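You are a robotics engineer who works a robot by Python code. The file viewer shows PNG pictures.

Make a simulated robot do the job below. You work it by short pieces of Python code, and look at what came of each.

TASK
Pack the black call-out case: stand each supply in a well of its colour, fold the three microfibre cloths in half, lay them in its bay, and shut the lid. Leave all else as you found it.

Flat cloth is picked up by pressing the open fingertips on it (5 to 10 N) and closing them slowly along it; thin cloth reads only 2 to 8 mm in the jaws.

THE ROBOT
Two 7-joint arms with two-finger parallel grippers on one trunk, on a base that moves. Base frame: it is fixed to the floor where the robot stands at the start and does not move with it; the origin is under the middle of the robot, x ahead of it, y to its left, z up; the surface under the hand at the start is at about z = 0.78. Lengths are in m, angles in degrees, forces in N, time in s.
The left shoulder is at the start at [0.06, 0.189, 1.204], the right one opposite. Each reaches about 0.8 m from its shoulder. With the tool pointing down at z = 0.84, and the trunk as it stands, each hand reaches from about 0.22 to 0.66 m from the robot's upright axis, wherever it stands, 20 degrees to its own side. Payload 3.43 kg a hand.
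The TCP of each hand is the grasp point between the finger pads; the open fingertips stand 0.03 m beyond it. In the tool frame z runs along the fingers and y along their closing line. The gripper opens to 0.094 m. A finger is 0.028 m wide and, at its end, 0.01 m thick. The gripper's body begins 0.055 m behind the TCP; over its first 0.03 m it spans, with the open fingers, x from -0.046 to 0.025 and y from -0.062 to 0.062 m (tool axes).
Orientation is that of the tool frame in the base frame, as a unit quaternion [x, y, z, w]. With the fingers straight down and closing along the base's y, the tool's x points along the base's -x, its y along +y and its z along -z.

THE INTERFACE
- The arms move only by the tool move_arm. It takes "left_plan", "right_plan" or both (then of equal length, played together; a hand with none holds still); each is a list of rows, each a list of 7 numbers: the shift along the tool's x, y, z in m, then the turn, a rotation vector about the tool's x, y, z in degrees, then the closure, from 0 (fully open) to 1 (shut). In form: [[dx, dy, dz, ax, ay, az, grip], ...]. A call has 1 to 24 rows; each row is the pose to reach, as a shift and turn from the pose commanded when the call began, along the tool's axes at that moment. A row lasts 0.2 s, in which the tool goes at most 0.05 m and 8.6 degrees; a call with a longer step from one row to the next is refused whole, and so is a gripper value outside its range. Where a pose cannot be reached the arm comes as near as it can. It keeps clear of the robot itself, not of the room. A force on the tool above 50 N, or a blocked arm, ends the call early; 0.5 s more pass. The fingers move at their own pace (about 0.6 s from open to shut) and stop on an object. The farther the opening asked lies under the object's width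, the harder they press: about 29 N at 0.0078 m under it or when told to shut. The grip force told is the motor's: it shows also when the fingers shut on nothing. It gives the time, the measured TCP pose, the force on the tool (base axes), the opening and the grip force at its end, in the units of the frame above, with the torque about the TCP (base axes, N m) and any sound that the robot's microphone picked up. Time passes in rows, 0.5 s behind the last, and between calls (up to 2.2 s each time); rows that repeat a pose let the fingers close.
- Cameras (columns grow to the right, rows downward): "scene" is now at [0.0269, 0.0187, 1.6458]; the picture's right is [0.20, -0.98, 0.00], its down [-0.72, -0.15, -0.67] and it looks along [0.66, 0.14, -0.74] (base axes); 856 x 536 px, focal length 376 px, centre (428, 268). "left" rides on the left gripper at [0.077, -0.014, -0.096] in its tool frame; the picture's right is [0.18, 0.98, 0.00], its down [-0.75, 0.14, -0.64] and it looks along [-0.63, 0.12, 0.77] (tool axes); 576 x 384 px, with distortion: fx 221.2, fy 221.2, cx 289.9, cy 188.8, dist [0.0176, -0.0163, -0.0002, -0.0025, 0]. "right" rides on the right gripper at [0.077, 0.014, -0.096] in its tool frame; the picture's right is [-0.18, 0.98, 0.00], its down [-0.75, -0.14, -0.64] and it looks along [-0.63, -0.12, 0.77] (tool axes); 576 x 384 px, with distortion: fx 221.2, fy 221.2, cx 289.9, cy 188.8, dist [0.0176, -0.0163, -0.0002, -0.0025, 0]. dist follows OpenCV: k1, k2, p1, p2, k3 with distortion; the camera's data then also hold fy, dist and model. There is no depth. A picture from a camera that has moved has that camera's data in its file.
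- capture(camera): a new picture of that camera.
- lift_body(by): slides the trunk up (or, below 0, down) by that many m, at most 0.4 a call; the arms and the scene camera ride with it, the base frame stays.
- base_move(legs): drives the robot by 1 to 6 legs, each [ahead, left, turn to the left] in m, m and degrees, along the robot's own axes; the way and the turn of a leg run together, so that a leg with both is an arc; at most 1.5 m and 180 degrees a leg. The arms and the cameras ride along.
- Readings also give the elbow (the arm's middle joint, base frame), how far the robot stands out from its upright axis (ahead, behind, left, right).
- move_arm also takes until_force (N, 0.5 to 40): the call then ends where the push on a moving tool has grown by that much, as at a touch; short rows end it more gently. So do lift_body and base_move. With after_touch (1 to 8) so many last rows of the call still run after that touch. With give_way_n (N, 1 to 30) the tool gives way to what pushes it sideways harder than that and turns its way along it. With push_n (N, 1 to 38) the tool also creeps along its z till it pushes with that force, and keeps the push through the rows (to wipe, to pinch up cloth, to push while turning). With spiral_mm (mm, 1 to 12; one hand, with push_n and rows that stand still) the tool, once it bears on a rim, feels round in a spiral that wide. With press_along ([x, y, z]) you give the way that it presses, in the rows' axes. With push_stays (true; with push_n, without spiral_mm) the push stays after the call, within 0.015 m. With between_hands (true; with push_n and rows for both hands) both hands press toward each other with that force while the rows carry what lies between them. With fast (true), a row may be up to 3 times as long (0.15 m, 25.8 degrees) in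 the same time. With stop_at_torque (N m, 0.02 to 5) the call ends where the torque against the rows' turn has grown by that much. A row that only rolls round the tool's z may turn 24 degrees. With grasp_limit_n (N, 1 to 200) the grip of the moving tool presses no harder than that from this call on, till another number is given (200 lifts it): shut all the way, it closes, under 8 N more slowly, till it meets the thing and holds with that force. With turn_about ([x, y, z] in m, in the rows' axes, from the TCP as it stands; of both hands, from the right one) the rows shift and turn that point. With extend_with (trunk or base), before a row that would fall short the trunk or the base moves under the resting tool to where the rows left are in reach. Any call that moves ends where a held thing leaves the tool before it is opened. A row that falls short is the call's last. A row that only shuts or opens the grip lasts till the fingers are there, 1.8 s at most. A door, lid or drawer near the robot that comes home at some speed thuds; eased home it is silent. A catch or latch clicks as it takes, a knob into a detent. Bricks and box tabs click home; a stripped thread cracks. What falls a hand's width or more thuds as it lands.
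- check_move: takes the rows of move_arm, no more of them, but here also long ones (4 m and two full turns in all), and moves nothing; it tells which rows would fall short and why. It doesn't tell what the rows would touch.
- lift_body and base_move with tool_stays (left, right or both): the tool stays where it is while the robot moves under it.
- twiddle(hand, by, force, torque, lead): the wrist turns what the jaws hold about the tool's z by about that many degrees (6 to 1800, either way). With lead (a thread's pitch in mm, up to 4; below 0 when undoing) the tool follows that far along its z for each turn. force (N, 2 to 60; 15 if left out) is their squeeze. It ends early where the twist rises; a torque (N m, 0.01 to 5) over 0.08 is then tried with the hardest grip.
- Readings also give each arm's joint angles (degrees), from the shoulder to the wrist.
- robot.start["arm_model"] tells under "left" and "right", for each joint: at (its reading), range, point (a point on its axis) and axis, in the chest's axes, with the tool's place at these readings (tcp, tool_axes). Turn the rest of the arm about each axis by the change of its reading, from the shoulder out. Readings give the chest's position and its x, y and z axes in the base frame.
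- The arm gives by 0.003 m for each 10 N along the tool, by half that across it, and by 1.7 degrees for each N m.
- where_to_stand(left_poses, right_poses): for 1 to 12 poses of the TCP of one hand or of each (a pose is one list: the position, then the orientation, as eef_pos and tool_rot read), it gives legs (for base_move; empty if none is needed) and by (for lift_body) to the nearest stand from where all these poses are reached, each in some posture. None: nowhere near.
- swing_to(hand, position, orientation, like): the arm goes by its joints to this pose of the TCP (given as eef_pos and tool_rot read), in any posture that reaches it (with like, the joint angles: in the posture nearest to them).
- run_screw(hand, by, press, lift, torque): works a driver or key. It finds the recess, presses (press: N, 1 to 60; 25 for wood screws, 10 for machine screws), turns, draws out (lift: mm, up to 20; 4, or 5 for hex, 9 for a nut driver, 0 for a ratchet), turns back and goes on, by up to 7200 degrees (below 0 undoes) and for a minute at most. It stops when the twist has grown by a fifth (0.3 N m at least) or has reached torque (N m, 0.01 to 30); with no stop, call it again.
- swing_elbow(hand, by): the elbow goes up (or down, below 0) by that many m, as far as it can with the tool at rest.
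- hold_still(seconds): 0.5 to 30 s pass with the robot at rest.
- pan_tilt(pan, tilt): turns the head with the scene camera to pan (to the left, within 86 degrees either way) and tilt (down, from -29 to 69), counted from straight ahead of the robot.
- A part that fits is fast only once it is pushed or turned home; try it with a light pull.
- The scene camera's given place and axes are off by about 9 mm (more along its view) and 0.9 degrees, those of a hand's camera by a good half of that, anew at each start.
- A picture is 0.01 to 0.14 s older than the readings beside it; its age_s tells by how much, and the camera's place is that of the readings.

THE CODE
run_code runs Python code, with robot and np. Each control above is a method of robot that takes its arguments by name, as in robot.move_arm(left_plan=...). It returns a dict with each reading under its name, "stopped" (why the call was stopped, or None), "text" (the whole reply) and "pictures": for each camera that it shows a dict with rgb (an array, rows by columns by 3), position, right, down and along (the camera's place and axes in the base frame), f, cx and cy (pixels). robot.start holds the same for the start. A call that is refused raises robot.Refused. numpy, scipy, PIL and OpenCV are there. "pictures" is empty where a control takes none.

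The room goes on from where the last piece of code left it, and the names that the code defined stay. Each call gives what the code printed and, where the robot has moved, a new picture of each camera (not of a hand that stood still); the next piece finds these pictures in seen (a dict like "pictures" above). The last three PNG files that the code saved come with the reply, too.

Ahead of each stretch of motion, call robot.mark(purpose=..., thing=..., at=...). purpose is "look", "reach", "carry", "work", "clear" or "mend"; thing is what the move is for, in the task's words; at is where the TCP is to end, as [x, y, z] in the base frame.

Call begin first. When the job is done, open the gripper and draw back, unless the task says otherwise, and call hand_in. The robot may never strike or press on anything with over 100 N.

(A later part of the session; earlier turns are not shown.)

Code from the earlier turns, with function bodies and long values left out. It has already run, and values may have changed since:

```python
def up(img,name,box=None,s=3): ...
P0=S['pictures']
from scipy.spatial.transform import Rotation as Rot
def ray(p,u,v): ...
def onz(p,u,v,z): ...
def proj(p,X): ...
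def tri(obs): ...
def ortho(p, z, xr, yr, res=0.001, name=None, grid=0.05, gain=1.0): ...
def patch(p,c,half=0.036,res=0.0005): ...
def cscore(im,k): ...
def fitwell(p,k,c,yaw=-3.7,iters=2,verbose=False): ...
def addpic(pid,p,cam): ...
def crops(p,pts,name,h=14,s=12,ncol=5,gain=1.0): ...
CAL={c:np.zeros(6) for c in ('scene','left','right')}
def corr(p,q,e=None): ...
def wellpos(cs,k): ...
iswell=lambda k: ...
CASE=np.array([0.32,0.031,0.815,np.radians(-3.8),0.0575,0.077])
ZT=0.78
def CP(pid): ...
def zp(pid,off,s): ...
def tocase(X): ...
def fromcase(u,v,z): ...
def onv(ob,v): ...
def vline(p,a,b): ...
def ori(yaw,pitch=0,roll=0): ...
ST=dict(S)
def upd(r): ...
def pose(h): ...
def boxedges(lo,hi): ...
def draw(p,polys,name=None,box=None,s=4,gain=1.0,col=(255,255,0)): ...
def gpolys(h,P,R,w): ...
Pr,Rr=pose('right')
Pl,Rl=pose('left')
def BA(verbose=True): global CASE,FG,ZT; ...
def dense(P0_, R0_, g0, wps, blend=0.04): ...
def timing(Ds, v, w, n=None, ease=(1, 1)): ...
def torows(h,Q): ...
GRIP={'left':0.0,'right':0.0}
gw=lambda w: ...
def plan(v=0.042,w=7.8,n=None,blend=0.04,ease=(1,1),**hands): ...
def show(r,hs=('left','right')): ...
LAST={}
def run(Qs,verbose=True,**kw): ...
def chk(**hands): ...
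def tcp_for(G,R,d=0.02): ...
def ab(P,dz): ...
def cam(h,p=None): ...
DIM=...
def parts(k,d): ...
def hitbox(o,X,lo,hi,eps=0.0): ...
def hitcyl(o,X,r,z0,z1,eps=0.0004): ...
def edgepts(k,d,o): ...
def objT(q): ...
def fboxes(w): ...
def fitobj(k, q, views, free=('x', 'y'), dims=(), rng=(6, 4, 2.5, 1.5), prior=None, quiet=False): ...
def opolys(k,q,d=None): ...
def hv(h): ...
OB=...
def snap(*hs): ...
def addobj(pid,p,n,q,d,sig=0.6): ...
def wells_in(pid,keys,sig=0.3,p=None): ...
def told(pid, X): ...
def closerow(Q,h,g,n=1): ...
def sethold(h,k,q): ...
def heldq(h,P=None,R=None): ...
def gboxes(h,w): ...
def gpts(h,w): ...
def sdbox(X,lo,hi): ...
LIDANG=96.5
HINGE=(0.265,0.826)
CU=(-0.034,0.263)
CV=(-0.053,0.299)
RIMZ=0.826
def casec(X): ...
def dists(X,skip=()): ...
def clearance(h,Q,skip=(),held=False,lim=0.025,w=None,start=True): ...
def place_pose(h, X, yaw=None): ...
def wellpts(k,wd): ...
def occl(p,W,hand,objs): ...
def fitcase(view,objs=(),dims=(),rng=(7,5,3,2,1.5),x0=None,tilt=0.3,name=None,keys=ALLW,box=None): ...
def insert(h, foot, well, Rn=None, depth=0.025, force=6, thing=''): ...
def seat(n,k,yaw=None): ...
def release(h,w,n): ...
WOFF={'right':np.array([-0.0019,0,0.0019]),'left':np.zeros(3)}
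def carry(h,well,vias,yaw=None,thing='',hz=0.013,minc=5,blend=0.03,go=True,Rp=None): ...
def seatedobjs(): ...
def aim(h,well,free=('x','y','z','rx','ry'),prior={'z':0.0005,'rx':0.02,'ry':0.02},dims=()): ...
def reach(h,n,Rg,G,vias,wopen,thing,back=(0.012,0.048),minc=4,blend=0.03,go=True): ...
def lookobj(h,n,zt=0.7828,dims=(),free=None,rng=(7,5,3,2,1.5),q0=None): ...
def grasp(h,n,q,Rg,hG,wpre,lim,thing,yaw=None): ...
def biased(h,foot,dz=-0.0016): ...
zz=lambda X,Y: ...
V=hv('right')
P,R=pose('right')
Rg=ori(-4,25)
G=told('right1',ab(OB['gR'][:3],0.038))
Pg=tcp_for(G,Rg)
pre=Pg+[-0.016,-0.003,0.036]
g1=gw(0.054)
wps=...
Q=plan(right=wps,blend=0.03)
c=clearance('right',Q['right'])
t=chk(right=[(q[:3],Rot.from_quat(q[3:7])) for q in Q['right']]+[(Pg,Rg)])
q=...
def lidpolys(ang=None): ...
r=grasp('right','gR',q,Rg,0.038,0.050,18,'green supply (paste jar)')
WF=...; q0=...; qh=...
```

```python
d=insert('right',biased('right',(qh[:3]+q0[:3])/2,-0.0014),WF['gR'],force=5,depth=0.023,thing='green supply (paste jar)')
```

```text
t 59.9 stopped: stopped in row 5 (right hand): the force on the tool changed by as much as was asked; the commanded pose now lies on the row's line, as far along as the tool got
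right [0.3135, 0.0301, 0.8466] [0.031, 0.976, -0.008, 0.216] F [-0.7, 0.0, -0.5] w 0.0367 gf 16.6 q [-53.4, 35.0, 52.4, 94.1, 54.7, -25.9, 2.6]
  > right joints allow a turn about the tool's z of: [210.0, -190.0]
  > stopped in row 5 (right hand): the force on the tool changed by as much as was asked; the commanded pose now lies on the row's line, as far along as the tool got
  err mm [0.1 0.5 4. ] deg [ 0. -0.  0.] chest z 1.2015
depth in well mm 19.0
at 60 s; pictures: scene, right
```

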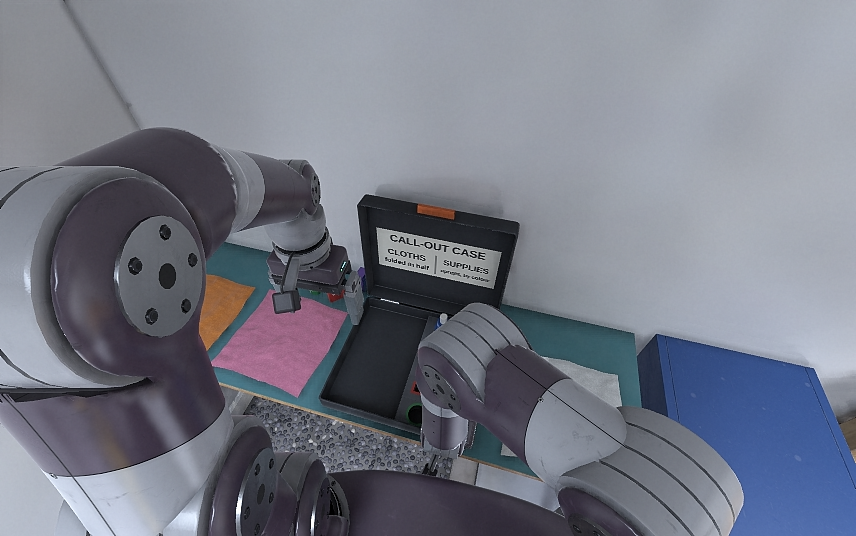

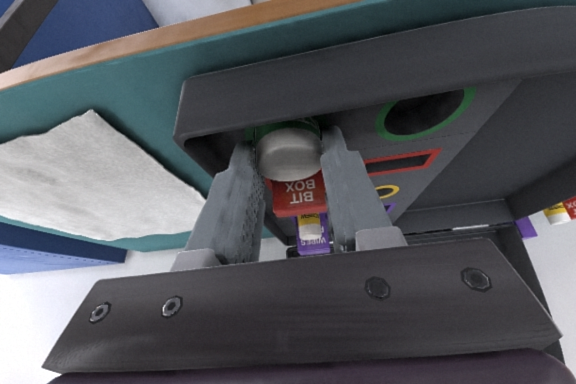

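```python
up((255*(V[0]['rgb']/255.)**0.55).astype(np.uint8),'a.png',(0,0,240,384),4)
for uv in [(125,110),(0,262),(0,235),(112,118),(68,45),(0,95),(0,65),(55,22),(10,40),(0,330),(100,180)]:
    o,dv=ray(V[0],*uv);print(uv,o,dv,'at x=0.1',o+dv*(0.1-o[0])/dv[0],'at x=0',o+dv*(0-o[0])/dv[0])
```

```text
(125, 110) [0.3962 0.1075 0.9406] [-0.6379 -0.2692 -0.7215] at x=0.1 [ 0.1    -0.0175  0.6056] at x=0 [ 0.     -0.0597  0.4925]
(0, 262) [0.3962 0.1075 0.9406] [-0.8949 -0.3721 -0.2465] at x=0.1 [ 0.1    -0.0157  0.859 ] at x=0 [ 0.     -0.0573  0.8314]
(0, 235) [0.3962 0.1075 0.9406] [-0.892  -0.3317 -0.3071] at x=0.1 [ 0.1    -0.0027  0.8386] at x=0 [ 0.     -0.0399  0.8042]
(112, 118) [0.3962 0.1075 0.9406] [-0.6734 -0.2702 -0.6881] at x=0.1 [ 0.1    -0.0114  0.6379] at x=0 [-0.     -0.0515  0.5358]
(68, 45) [0.3962 0.1075 0.9406] [-0.6599 -0.0631 -0.7487] at x=0.1 [0.1    0.0792 0.6045] at x=0 [0.     0.0696 0.4911]
(0, 95) [0.3962 0.1075 0.9406] [-0.8061 -0.0888 -0.585 ] at x=0.1 [0.1    0.0748 0.7256] at x=0 [0.     0.0638 0.653 ]
(0, 65) [0.3962 0.1075 0.9406] [-0.7753 -0.0345 -0.6306] at x=0.1 [0.1    0.0943 0.6997] at x=0 [0.     0.0898 0.6183]
(55, 22) [0.3962 0.1075 0.9406] [-0.651  -0.0075 -0.759 ] at x=0.1 [0.1    0.1041 0.5952] at x=0 [0.     0.1029 0.4786]
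(10, 40) [0.3962 0.1075 0.9406] [-0.7357  0.0006 -0.6773] at x=0.1 [0.1    0.1077 0.6679] at x=0 [0.     0.1078 0.5758]
(0, 330) [0.3962 0.1075 0.9406] [-0.8846 -0.4569 -0.0934] at x=0.1 [ 0.1    -0.0455  0.9093] at x=0 [ 0.     -0.0972  0.8987]
(100, 180) [0.3962 0.1075 0.9406] [-0.7523 -0.3924 -0.5293] at x=0.1 [ 0.1    -0.047   0.7322] at x=0 [ 0.     -0.0992  0.6618]
at 60 s; pictures: a.png
```

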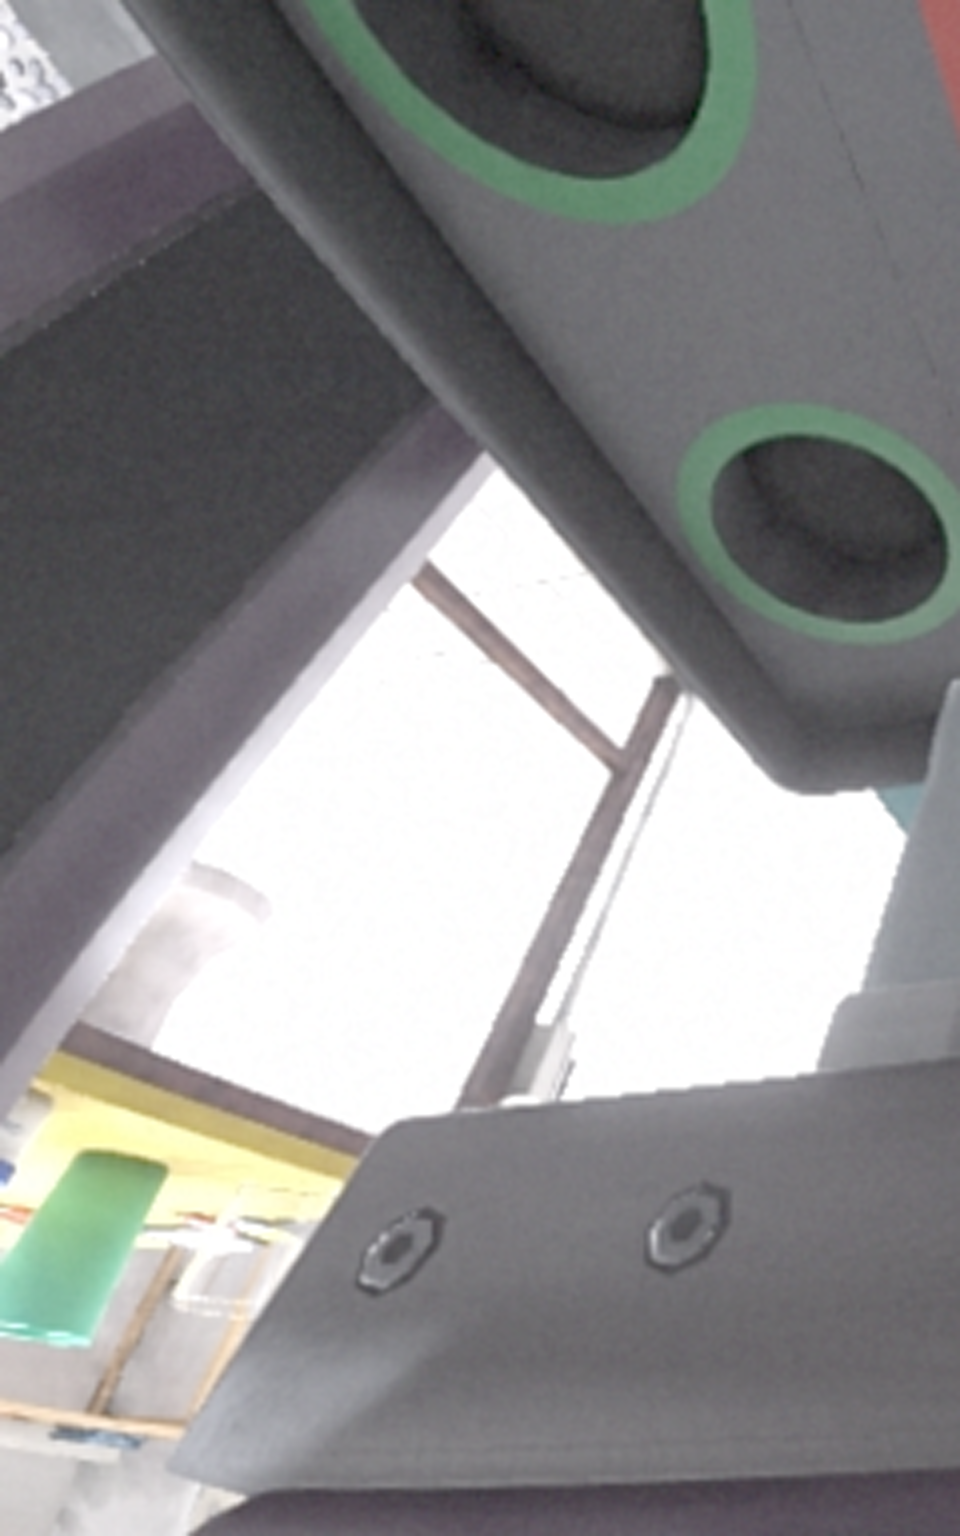

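```python
seat('gR*','gR')
release('right',0.050,'green supply (paste jar)')
P,R=pose('right');g=GRIP['right']
wps=[(P+[-0.005,0,0.065],R,g),(np.array([0.34,-0.17,0.96]),ori(0,20),g),(np.array([0.35,-0.25,0.99]),ori(-10,0),g)]
Q=plan(right=wps,blend=0.03);c=clearance('right',Q['right']);t=chk(right=[(q[:3],Rot.from_quat(q[3:7])) for q in Q['right']]);print(len(Q['right']),t)
if 'every row' in t:
    robot.mark(purpose='clear',thing='green supply (paste jar)',at=[0.35,-0.25,0.99]);run(Q)
```

```text
open 0.0497 [-0.5, -0.2, 0.2]
clear mm (row): {'rim': (8, 0.0), 'foam': (7, 0.0), 'gR*': (5, 0.25)}
11 every row is in reach
t 64.1 stopped: None
right [0.3496, -0.2502, 0.9885] [0.09, 0.996, 0.0, -0.001] F [0.0, -0.1, 0.3] w 0.0497 gf 0.1 q [12.0, 5.3, 47.0, 105.6, 0.1, 22.1, -1.9]
  > right joints allow a turn about the tool's z of: [170.0, -170.0]
  err mm [-0.4 -0.2 -1.5] deg [ 0.01  0.11 -0.33] chest z 1.2036
at 64 s; pictures: scene, right
```

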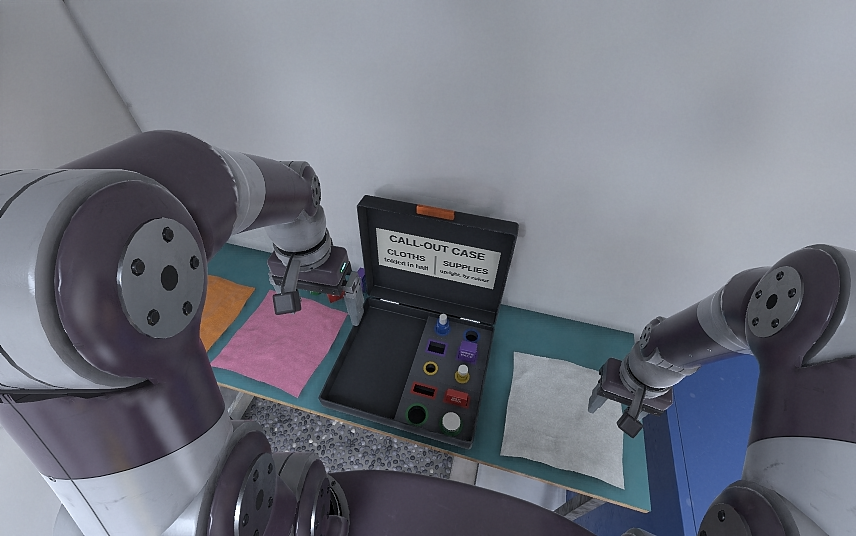

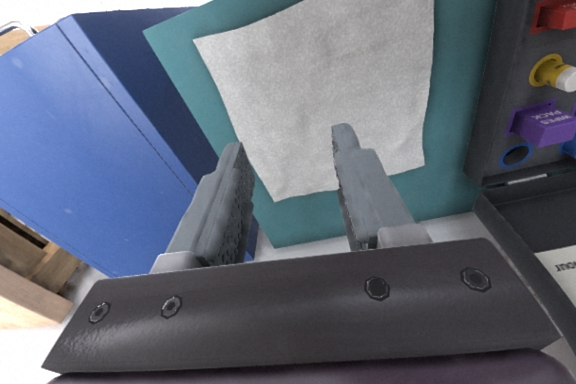

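```python
print(ST['robot x, y, heading'],ST['stands out'],ST['chest position'])
def virt(base,P,R,dz=0):
    # pose as it would be seen from the present stand, were the robot at base=(x,y,heading)
    cur=ST['robot x, y, heading'];Rb=Rot.from_euler('z',cur[2]-base[2],degrees=True)
    return Rb.apply(np.array(P)-[base[0],base[1],0])+[cur[0],cur[1],-dz],Rb*R
def chkv(base,dz=0,**hands): return chk(**{h:[virt(base,P,R,dz) for P,R in L] for h,L in hands.items()})
for base in ((0.07,0.2,0),(0.08,0.17,0),(0.09,0.2,0),(0.09,0.2,10)):
    print('base',base)
    for nm,G,R in [('purple',[0.671,0.346,0.822],ori(-101,18)),('pL',ab(wellpos(CASE,'pL'),0.02),ori(-4,18)),('red',[0.614,0.408,0.82],ori(-56,12)),('rL',ab(wellpos(CASE,'rL'),0.02),ori(-94,12)),('green',[0.627,0.473,0.818],ori(0,12)),('gL',ab(wellpos(CASE,'gL'),0.02),ori(-4,12))]:
        P=tcp_for(G,R);print('  ',nm,chkv(base,left=[(ab(P,0.08),R),(P,R)])[:150])
R=ori(-101,18);P=tcp_for([0.671,0.346,0.822],R)
for yaw in(-101,-94,-88):
  for pit in(12,18,24):
    R=ori(yaw,pit);P=tcp_for([0.671,0.346,0.822],R);print(yaw,pit,end=' ');clearance('left',[np.r_[ab(P,0.06),R.as_quat(),gw(0.054)],np.r_[P,R.as_quat(),gw(0.054)]],start=False)
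```

```text
[0.0014, 0.0019, 0.2] [0.4, 0.23, 0.31, 0.3] [0.001, 0.0, 1.2036]
base (0.07, 0.2, 0)
   purple left hand would fall short: row 1, 2 (row 1: joint 6 at its end (1 is at the shoulder); short by 0.012 m and 3.0 degrees; another posture of the arm r
   pL every row is in reach
   red every row is in reach
   rL every row is in reach
   green every row is in reach
   gL left hand would fall short: row 1, 2 (row 1: the arm would meet the robot's body; short by 0.136 m and 4.0 degrees; another posture of the arm reaches
base (0.08, 0.17, 0)
   purple left hand would fall short: row 1, 2 (row 1: joint 6 at its end (1 is at the shoulder); short by 0.011 m and 3.0 degrees; another posture of the arm r
   pL every row is in reach
   red every row is in reach
   rL every row is in reach
   green every row is in reach
   gL left hand would fall short: row 1, 2 (row 1: the arm would meet the robot's body; short by 0.136 m and 4.0 degrees; another posture of the arm reaches
base (0.09, 0.2, 0)
   purple every row is in reach
   pL every row is in reach
   red every row is in reach
   rL every row is in reach
   green every row is in reach
   gL left hand would fall short: row 1, 2 (row 1: the arm would meet the robot's body; short by 0.151 m and 4.0 degrees; the last pose is in reach with the
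base (0.09, 0.2, 10)
   purple left hand would fall short: row 1, 2 (row 1: joint 6 at its end (1 is at the shoulder); short by 0.03 m and 8.0 degrees; another posture of the arm re
   pL every row is in reach
   red every row is in reach
   rL every row is in reach
   green every row is in reach
   gL left hand would fall short: row 1, 2 (row 1: the arm would meet the robot's body; short by 0.175 m and 6.0 degrees; the last pose is in reach with the
-101 12 clear mm (row): {'lid': (12, 0.0), 'wall': (-3, 0.0), 'pL': (8, 1.0), 'rL': (17, 1.0)}
-101 18 clear mm (row): {'lid': (20, 0.0), 'wall': (-4, 0.0), 'pL': (8, 1.0), 'rL': (15, 1.0)}
-101 24 clear mm (row): {'wall': (-6, 0.0), 'pL': (8, 0.75), 'rL': (14, 1.0)}
-94 12 clear mm (row): {'lid': (12, 0.0), 'wall': (3, 0.0), 'pL': (7, 1.0), 'rL': (20, 1.0)}
-94 18 clear mm (row): {'lid': (21, 0.0), 'wall': (3, 0.0), 'pL': (7, 0.75), 'rL': (18, 1.0)}
-94 24 clear mm (row): {'lid': (25, 0.0), 'wall': (3, 0.0), 'pL': (7, 1.0), 'rL': (17, 1.0)}
-88 12 clear mm (row): {'lid': (7, 0.5), 'wall': (0, 0.0), 'pL': (6, 0.5), 'rL': (23, 1.0)}
-88 18 clear mm (row): {'lid': (16, 0.75), 'wall': (1, 0.0), 'pL': (6, 1.0), 'rL': (22, 1.0)}
-88 24 clear mm (row): {'lid': (21, 0.0), 'wall': (2, 0.0), 'pL': (6, 1.0), 'rL': (19, 1.0)}
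at 64 s; pictures: scene
```

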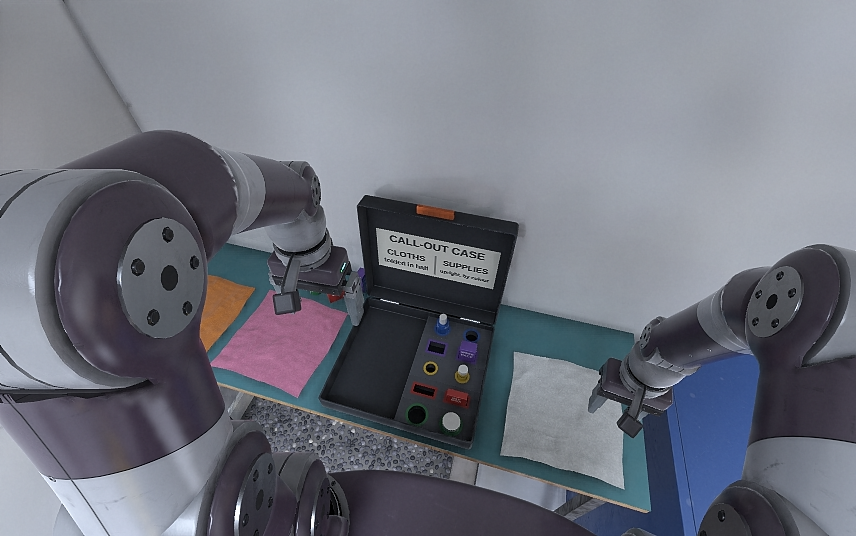

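```python
p_=corr(P0['right'],CAL['right'])
for uv in [(490,238),(93,281),(562,337),(42,367),(537,243),(566,293),(79,292)]:
    o,dv=ray(p_,*uv);o=Rr.inv().apply(o-Pr);dv=Rr.inv().apply(dv);print(uv,[np.round(o+dv*(x-o[0])/dv[0],4) for x in (0.012,0.018,0.025)])
pl=CP('left0')
pol=[np.array([fromcase(u,v,z) for z in np.linspace(0.78,1.25,20)]) for u,v in((0.374,0.921),(0.394,0.941),(0.414,0.941))]
draw(pl,pol,'a.png',(430,210,576,384),6,1.3)
snap('scene');up(np.clip(LAST['scene']['rgb']*1.4,0,255).astype(np.uint8),'b.png',(570,330,690,450),8)
draw(cam('scene'),[pose('right')[0]+pose('right')[1].apply(np.linspace(a,b,4)) for a,b in boxedges((-0.046,-0.05,-0.105),(0.027,0.05,-0.055))],'c.png',(570,330,690,450),8,1.4)
```

```text
(490, 238) [array([ 0.012 ,  0.056 , -0.0489]), array([ 0.018 ,  0.0514, -0.0527]), array([ 0.025 ,  0.0461, -0.0572])]
(93, 281) [array([ 0.012 , -0.0626, -0.0489]), array([ 0.018 , -0.0545, -0.0527]), array([ 0.025 , -0.0451, -0.0572])]
(562, 337) [array([ 0.012 ,  0.0552, -0.0724]), array([ 0.018 ,  0.0508, -0.0737]), array([ 0.025 ,  0.0456, -0.0752])]
(42, 367) [array([ 0.012 , -0.0608, -0.0723]), array([ 0.018 , -0.0529, -0.0736]), array([ 0.025 , -0.0437, -0.0752])]
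(537, 243) [array([ 0.012 ,  0.0653, -0.0519]), array([ 0.018 ,  0.0598, -0.0554]), array([ 0.025 ,  0.0533, -0.0595])]
(566, 293) [array([ 0.012 ,  0.0622, -0.0645]), array([ 0.018 ,  0.0569, -0.0666]), array([ 0.025 ,  0.0509, -0.0692])]
(79, 292) [array([ 0.012 , -0.0651, -0.0523]), array([ 0.018 , -0.0568, -0.0558]), array([ 0.025 , -0.047 , -0.0598])]
at 64 s; pictures: a.png, b.png, c.png
```

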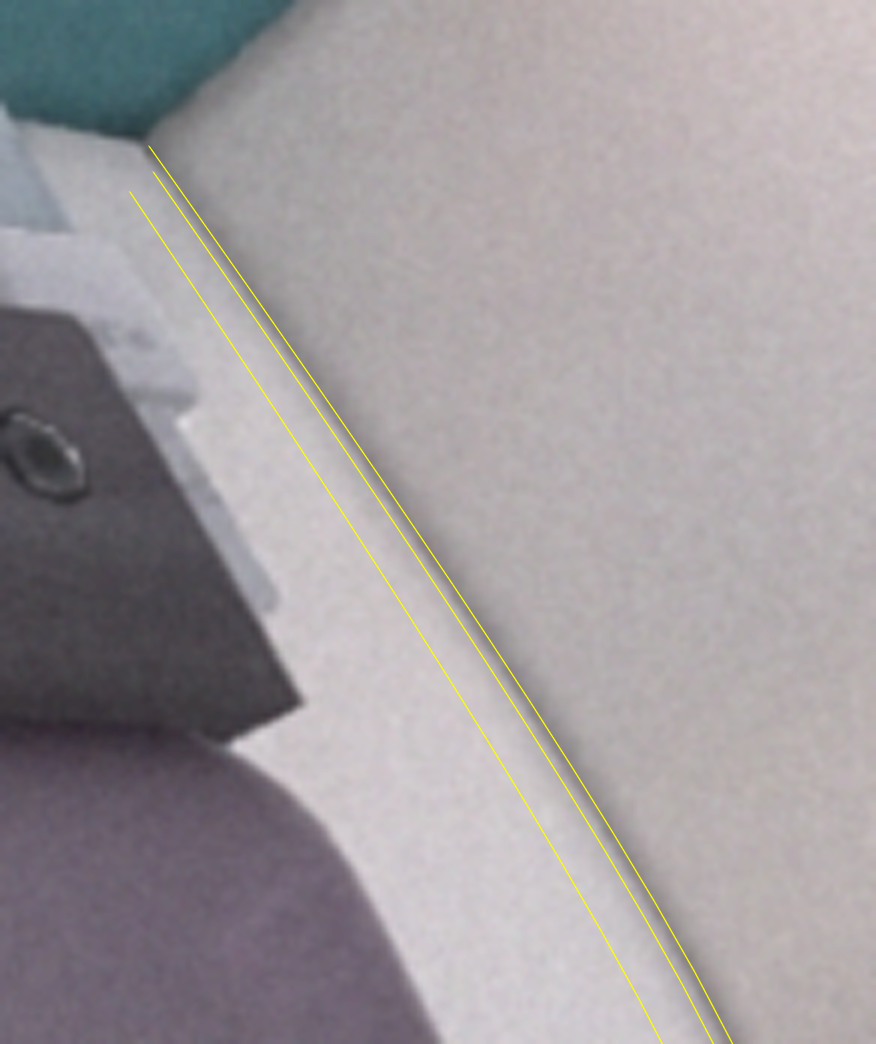

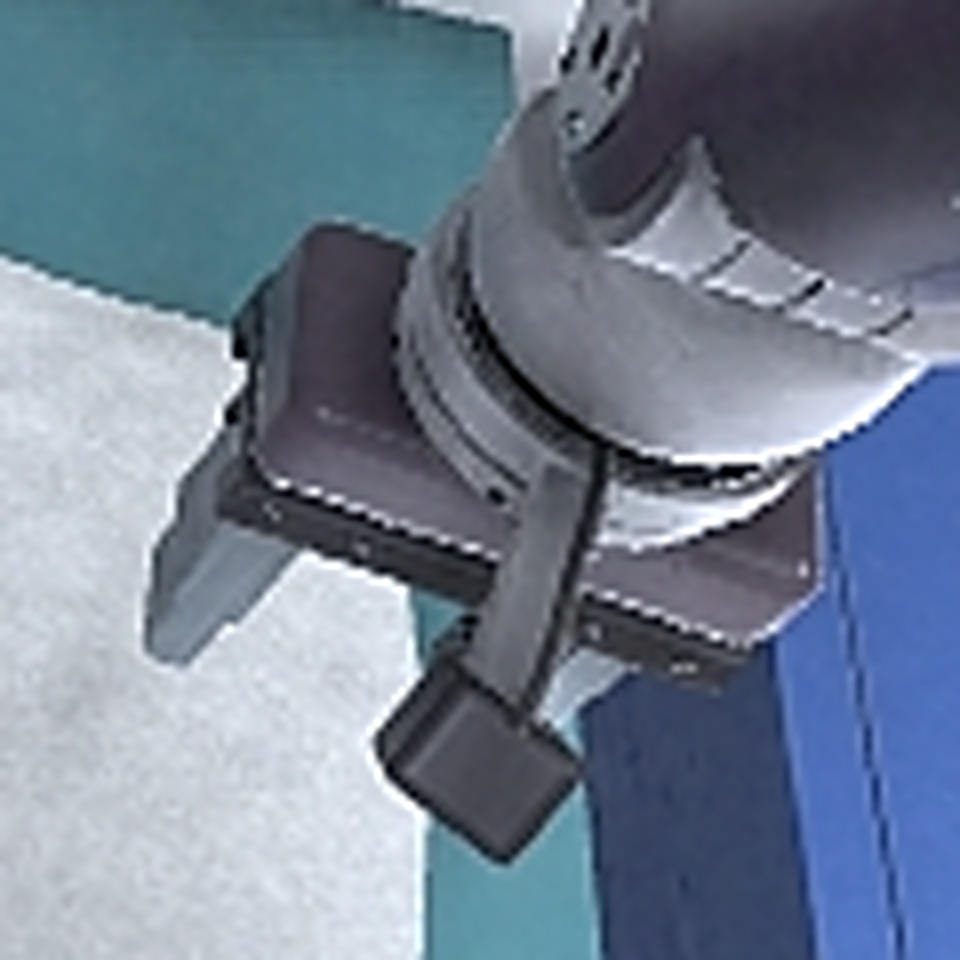

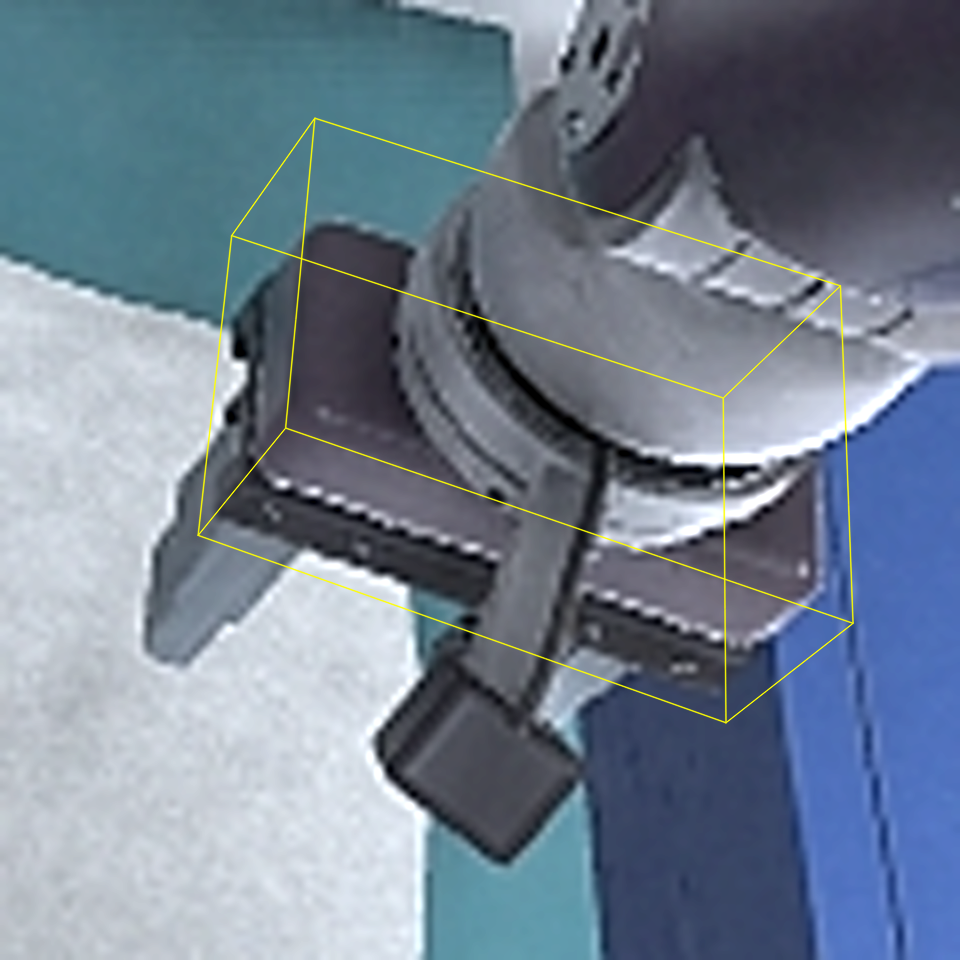

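```python
def gboxes(h,w):
    s=1 if h=='right' else -1;b=[]
    for g in(1,-1):
        b+=[((-0.014,g*w/2,0.01),(0.014,g*(w/2+0.0105),0.03)),((-0.015,g*w/2,-0.065),(0.015,g*(w/2+0.0175),0.01))]
    b+=[((-0.046,-0.048,-0.1),(0.027,0.048,-0.055)),((-0.03,-0.04,-0.24),(0.03,0.04,-0.1)),((-0.04,-0.03,-0.24),(0.04,0.03,-0.1)),((0.062,s*0.015-0.018,-0.122),(0.097,s*0.015+0.018,-0.082))]
    return b
pl=CP('left0');pr=CP('right0')
for n in('yL','gL','rL'):
    k=n[0];q,d=fitobj(k,OB[n],[(pl,(Pl,Rl,0.094))],free=('x','y','yaw') if k=='r' else ('x','y'),rng=(2,1.5,1.5));OB[n]=q
q,d=fitobj('p',OB['pL'],[(pl,None)],free=('x','y','yaw'),rng=(2,1.5,1.5));OB['pL']=q
draw(pl,sum([opolys(n[0],OB[n]) for n in('yL','gL','rL','pL')],[]),'a.png',(280,155,370,220),12,1.5)
def tryg(n,yaw,pit,hG,w,h='left',skip=()):
    R=ori(yaw,pit);P=tcp_for(ab(OB[n][:3],hG),R);print(n,yaw,pit,chk(**{h:[(ab(P,0.05),R),(P,R)]})[:90],end=' ');clearance(h,[np.r_[ab(P,0.05),R.as_quat(),gw(w)],np.r_[P,R.as_quat(),gw(w)]],start=False,skip=skip+('table',))
for yaw,pit in((-4,20),(-15,20),(-30,20),(-15,28)): tryg('yL',yaw,pit,0.039,0.038)
for yaw,pit in((-56,15),(-56,25),(34,15),(34,25)): tryg('rL',yaw,pit,0.039,0.03 if yaw<0 else 0.06,skip=('yL',))
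for yaw,pit in((-4,25),(15,25),(30,20)): tryg('gL',yaw,pit,0.038,0.054,skip=('yL',))
for k,yaw,pit in(('gL',-4,25),('gL',-4,20),('gL',-20,25),('rL',-4,20),('rL',-94,20),('yL',-4,20)):
    R=ori(yaw,pit);P=tcp_for(ab(wellpos(CASE,k),0.02),R);print(k,yaw,pit,chk(left=[(ab(P,0.07),R),(P,R)])[:120])
```

```text
y pos [0.5868 0.3483 0.7814] yaw/tilt [0. 0. 0.] {} n 125 med 0.26
g pos [0.6288 0.4731 0.7814] yaw/tilt [0. 0. 0.] {} n 64 med 0.28
r pos [0.6135 0.404  0.7814] yaw/tilt [-50.5   0.    0. ] {} n 89 med 0.25
p pos [0.6667 0.343  0.7814] yaw/tilt [-9.4  0.   0. ] {} n 78 med 0.21
yL -4 20 every row is in reach clear mm (row): {'lid': (12, 0.75), 'rim': (2, 1.0), 'yL': (8, 1.0), 'rL': (16, 0.75)}
yL -15 20 every row is in reach clear mm (row): {'lid': (15, 0.75), 'rim': (5, 1.0), 'yL': (8, 0.5), 'rL': (14, 1.0)}
yL -30 20 every row is in reach clear mm (row): {'lid': (23, 0.75), 'rim': (4, 1.0), 'yL': (8, 1.0), 'rL': (12, 1.0)}
yL -15 28 every row is in reach clear mm (row): {'lid': (15, 0.75), 'rim': (5, 1.0), 'yL': (8, 0.5), 'rL': (14, 1.0)}
rL -56 15 left hand would fall short: row 1, 2 (row 1: joint 6 at its end (1 is at the shoulder); sh clear mm (row): {'gL': (19, 1.0), 'rL': (6, 1.0)}
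rL -56 25 left hand would fall short: row 1, 2 (row 1: joint 6 at its end (1 is at the shoulder); sh clear mm (row): {'gL': (17, 1.0), 'rL': (5, 1.0)}
rL 34 15 every row is in reach clear mm (row): {'gL': (17, 1.0), 'pL': (11, 1.0), 'rL': (6, 0.75)}
rL 34 25 every row is in reach clear mm (row): {'gL': (16, 1.0), 'pL': (11, 1.0), 'rL': (6, 0.75)}
gL -4 25 every row is in reach clear mm (row): {'gL': (8, 0.75), 'rL': (3, 1.0)}
gL 15 25 every row is in reach clear mm (row): {'gL': (8, 0.75), 'rL': (10, 1.0)}
gL 30 20 every row is in reach clear mm (row): {'gL': (8, 0.75), 'rL': (20, 1.0)}
gL -4 25 left hand would fall short: row 1, 2 (row 1: joint 2 at its end (1 is at the shoulder); short by 0.097 m and 8.0 degrees
gL -4 20 left hand would fall short: row 1 (row 1: joint 2 at its end (1 is at the shoulder); short by 0.058 m and 4.0 degrees; a
gL -20 25 left hand would fall short: row 1, 2 (row 1: joint 2 at its end (1 is at the shoulder); short by 0.095 m and 10.0 degree
rL -4 20 every row is in reach
rL -94 20 every row is in reach
yL -4 20 every row is in reach
at 64 s; pictures: scene, a.png
```

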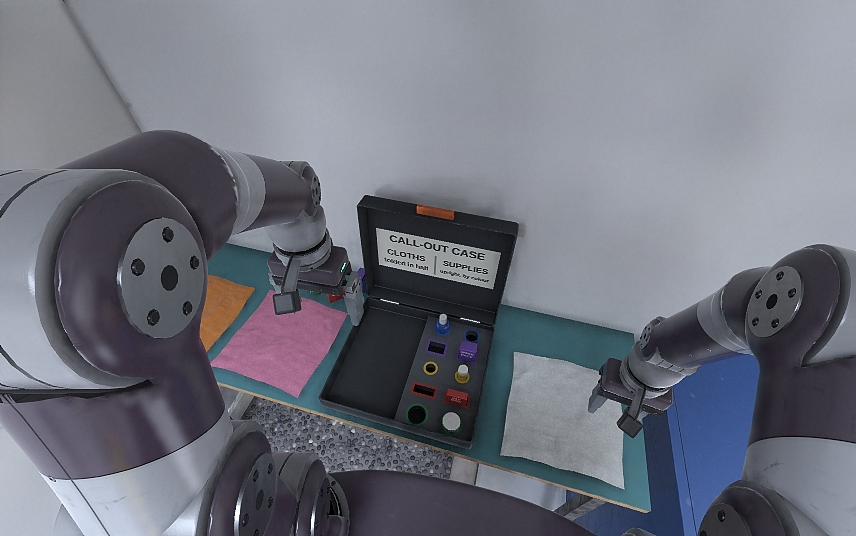

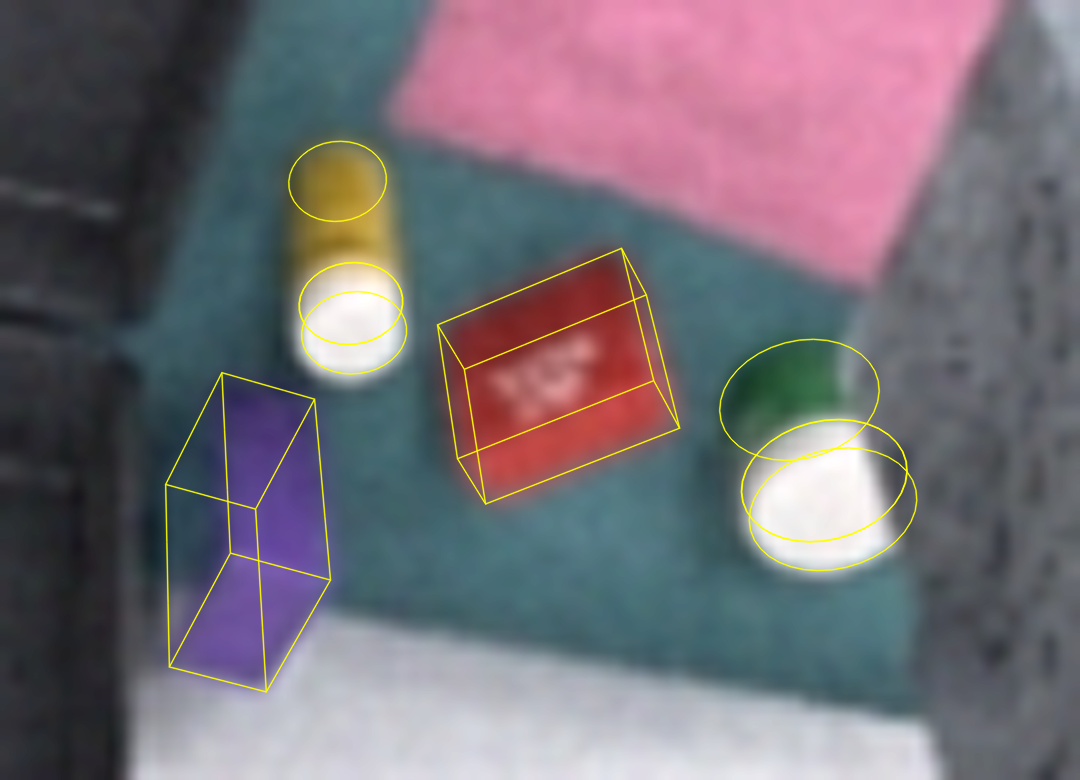

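```python
for yaw,pit in((30,15),(30,17),(30,18)): tryg('gL',yaw,pit,0.037,0.054,skip=('yL',))
for k,yaw,pit in(('gL',-4,17),('gL',-4,18),('gL',-20,18),('gL',12,18)):
    R=ori(yaw,pit);P=tcp_for(ab(wellpos(CASE,k),0.02),R);print(k,yaw,pit,chk(left=[(ab(P,0.065)+[0.06,0.1,0],R),(ab(P,0.06),R),(ab(P,0.03),R),(P,R)])[:120])
P,R=pose('left');Ry=ori(-20,20)
ok=reach('left','yL',Ry,ab(OB['yL'][:3],0.042),[],0.038,'yellow supply (screw tube)')
if ok:
    q=lookobj('left','yL',zt=ZT);addpic('left1',LAST['left'],'left')
```

```text
gL 30 15 left hand would fall short: row 2 (row 2: the arm is stretched; short by 0.02 m and 0.0 de clear mm (row): {'gL': (8, 1.0), 'rL': (22, 1.0)}
gL 30 17 every row is in reach clear mm (row): {'gL': (8, 1.0), 'rL': (21, 1.0)}
gL 30 18 every row is in reach clear mm (row): {'gL': (8, 1.0), 'rL': (21, 1.0)}
gL -4 17 every row is in reach
gL -4 18 every row is in reach
gL -20 18 left hand would fall short: row 3, 4 (row 3: joint 3, 5 at its end (1 is at the shoulder); short by 0.011 m and 1.0 degr
gL 12 18 every row is in reach
clear mm (row): {}
rows 11 every row is in reach
descent: clear mm (row): {'lid': (19, 1.0), 'rim': (5, 1.0), 'yL': (8, 0.75), 'rL': (14, 1.0)}
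t 67.5 stopped: None
left [0.5683, 0.3549, 0.8912] [0.171, 0.97, -0.029, 0.17] F [0.1, -0.2, 0.3] w 0.0379 gf 0.0 q [23.2, 55.6, 25.2, 63.3, 33.8, 24.7, -72.8]
  > left joints allow a turn about the tool's z of: [100.0, -250.0]
  err mm [-0.8  0.2  1. ] deg [0.15 0.09 0.02] chest z 1.2034
y pos [0.5866 0.3488 0.7814] yaw/tilt [0. 0. 0.] {} n 118 med 0.27
y pos [0.5869 0.3487 0.7814] yaw/tilt [0. 0. 0.] {'r': 0.0113, 'h': 0.0449, 'rc': 0.0113, 'H': 0.0553} n 122 med 0.2
at 68 s; pictures: scene, left, a.png
```

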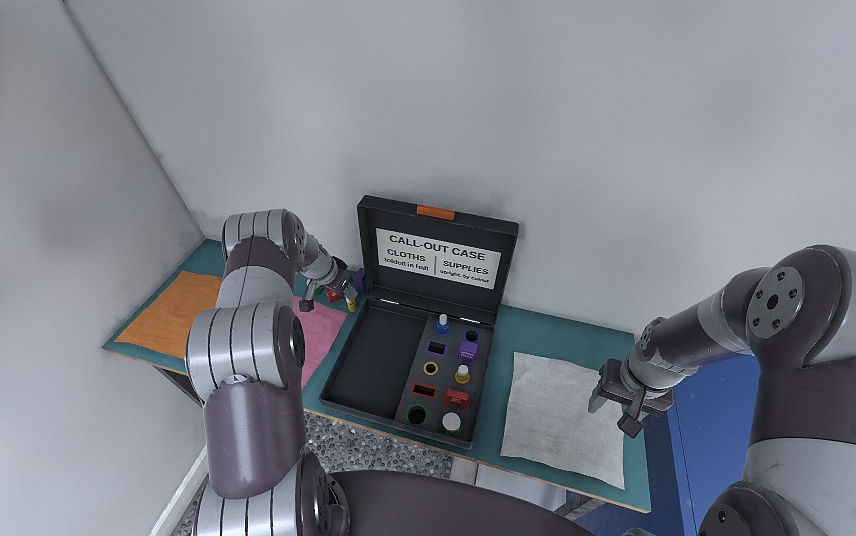

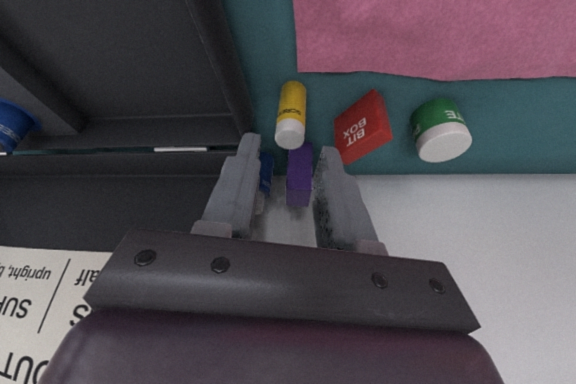

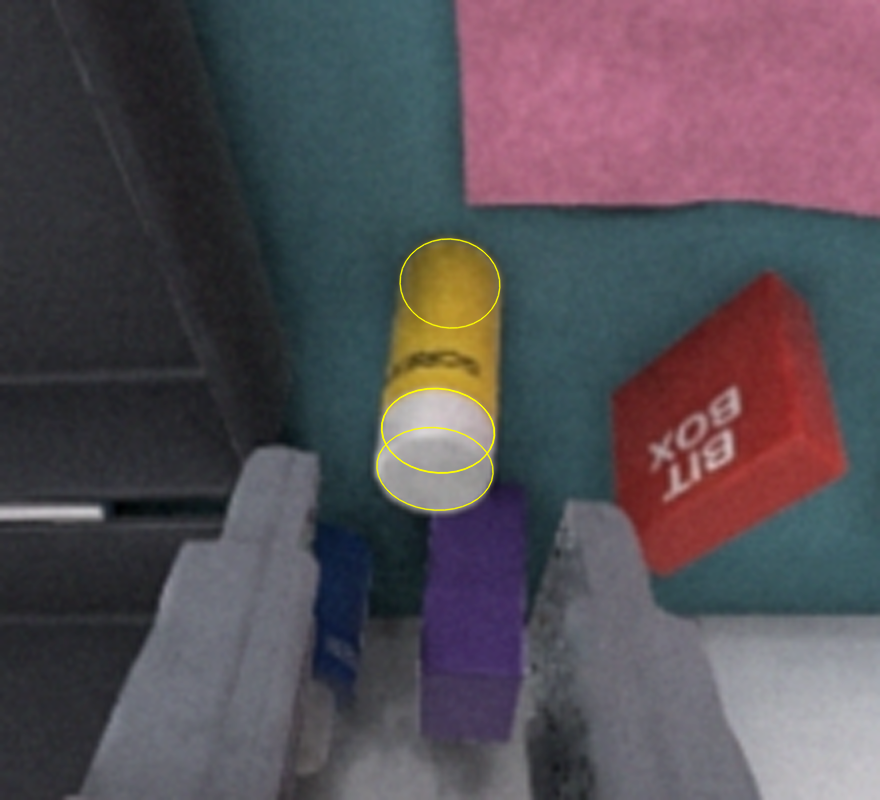

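```python
V=hv('left');VL1=V;addpic('scene2',seen['scene'],'scene')
print(onz(V[0],262,156,ZT),tocase(onz(V[0],262,156,ZT)),onz(V[0],257,212,ZT+0.072))
F1={}
F1['yL']=(q,DIM['y'])
for n in('gL','rL','pL'):
    k=n[0];F1[n]=fitobj(k,OB[n],[V],free=('x','y')+(('yaw',) if k in 'rp' else ()),rng=(6,4,2.5,1.5));fitobj(k,F1[n][0],[V],free=('x','y')+(('yaw',) if k in 'rp' else ()),dims=tuple(DIM[k]),rng=(2,1.5))
b0=onz(V[0],260,156,ZT)+[0.015,0,0]
F1['bL2']=fitobj('b',np.r_[b0,0,0,0],[V],rng=(5,3,2,1.5));print(tocase(F1['bL2'][0][:3]),tocase(F1['pL'][0][:3]))
draw(V[0],sum([opolys(n[0],F1[n][0]) for n in F1],[])+lidpolys(),'a.png',(200,70,490,230),6,1.7)
draw(V[0],[],'b.png',(225,130,335,230),10,2.2)
draw(cam('scene',seen['scene']),opolys('b',F1['bL2'][0])+opolys('p',F1['pL'][0]),'c.png',(300,250,400,320),12,1.6)
```

```text
[0.67   0.296  0.7814] [0.3273 0.2907 0.7814] [0.6794 0.2968 0.8534]
g pos [0.6278 0.4741 0.7814] yaw/tilt [0. 0. 0.] {} n 118 med 0.28
g pos [0.6275 0.4738 0.7814] yaw/tilt [0. 0. 0.] {'r': 0.0188, 'h': 0.0295, 'rc': 0.0191, 'H': 0.0404} n 124 med 0.23
r pos [0.6127 0.4048 0.7814] yaw/tilt [-46.3   0.    0. ] {} n 66 med 0.26
r pos [0.6123 0.4053 0.7814] yaw/tilt [-46.8   0.    0. ] {'a': 0.0225, 'b': 0.0078, 'H': 0.0478} n 66 med 0.18
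p pos [0.6666 0.3436 0.7814] yaw/tilt [-9.4  0.   0. ] {} n 49 med 0.36
p pos [0.6667 0.3437 0.7814] yaw/tilt [-10.6   0.    0. ] {'a': 0.0184, 'b': 0.0126, 'H': 0.0624} n 57 med 0.16
b pos [0.6757 0.2942 0.7814] yaw/tilt [0. 0. 0.] {} n 66 med 0.23
[0.3332 0.2893 0.7814] [0.3207 0.3379 0.7814]
at 68 s; pictures: a.png, b.png, c.png
```

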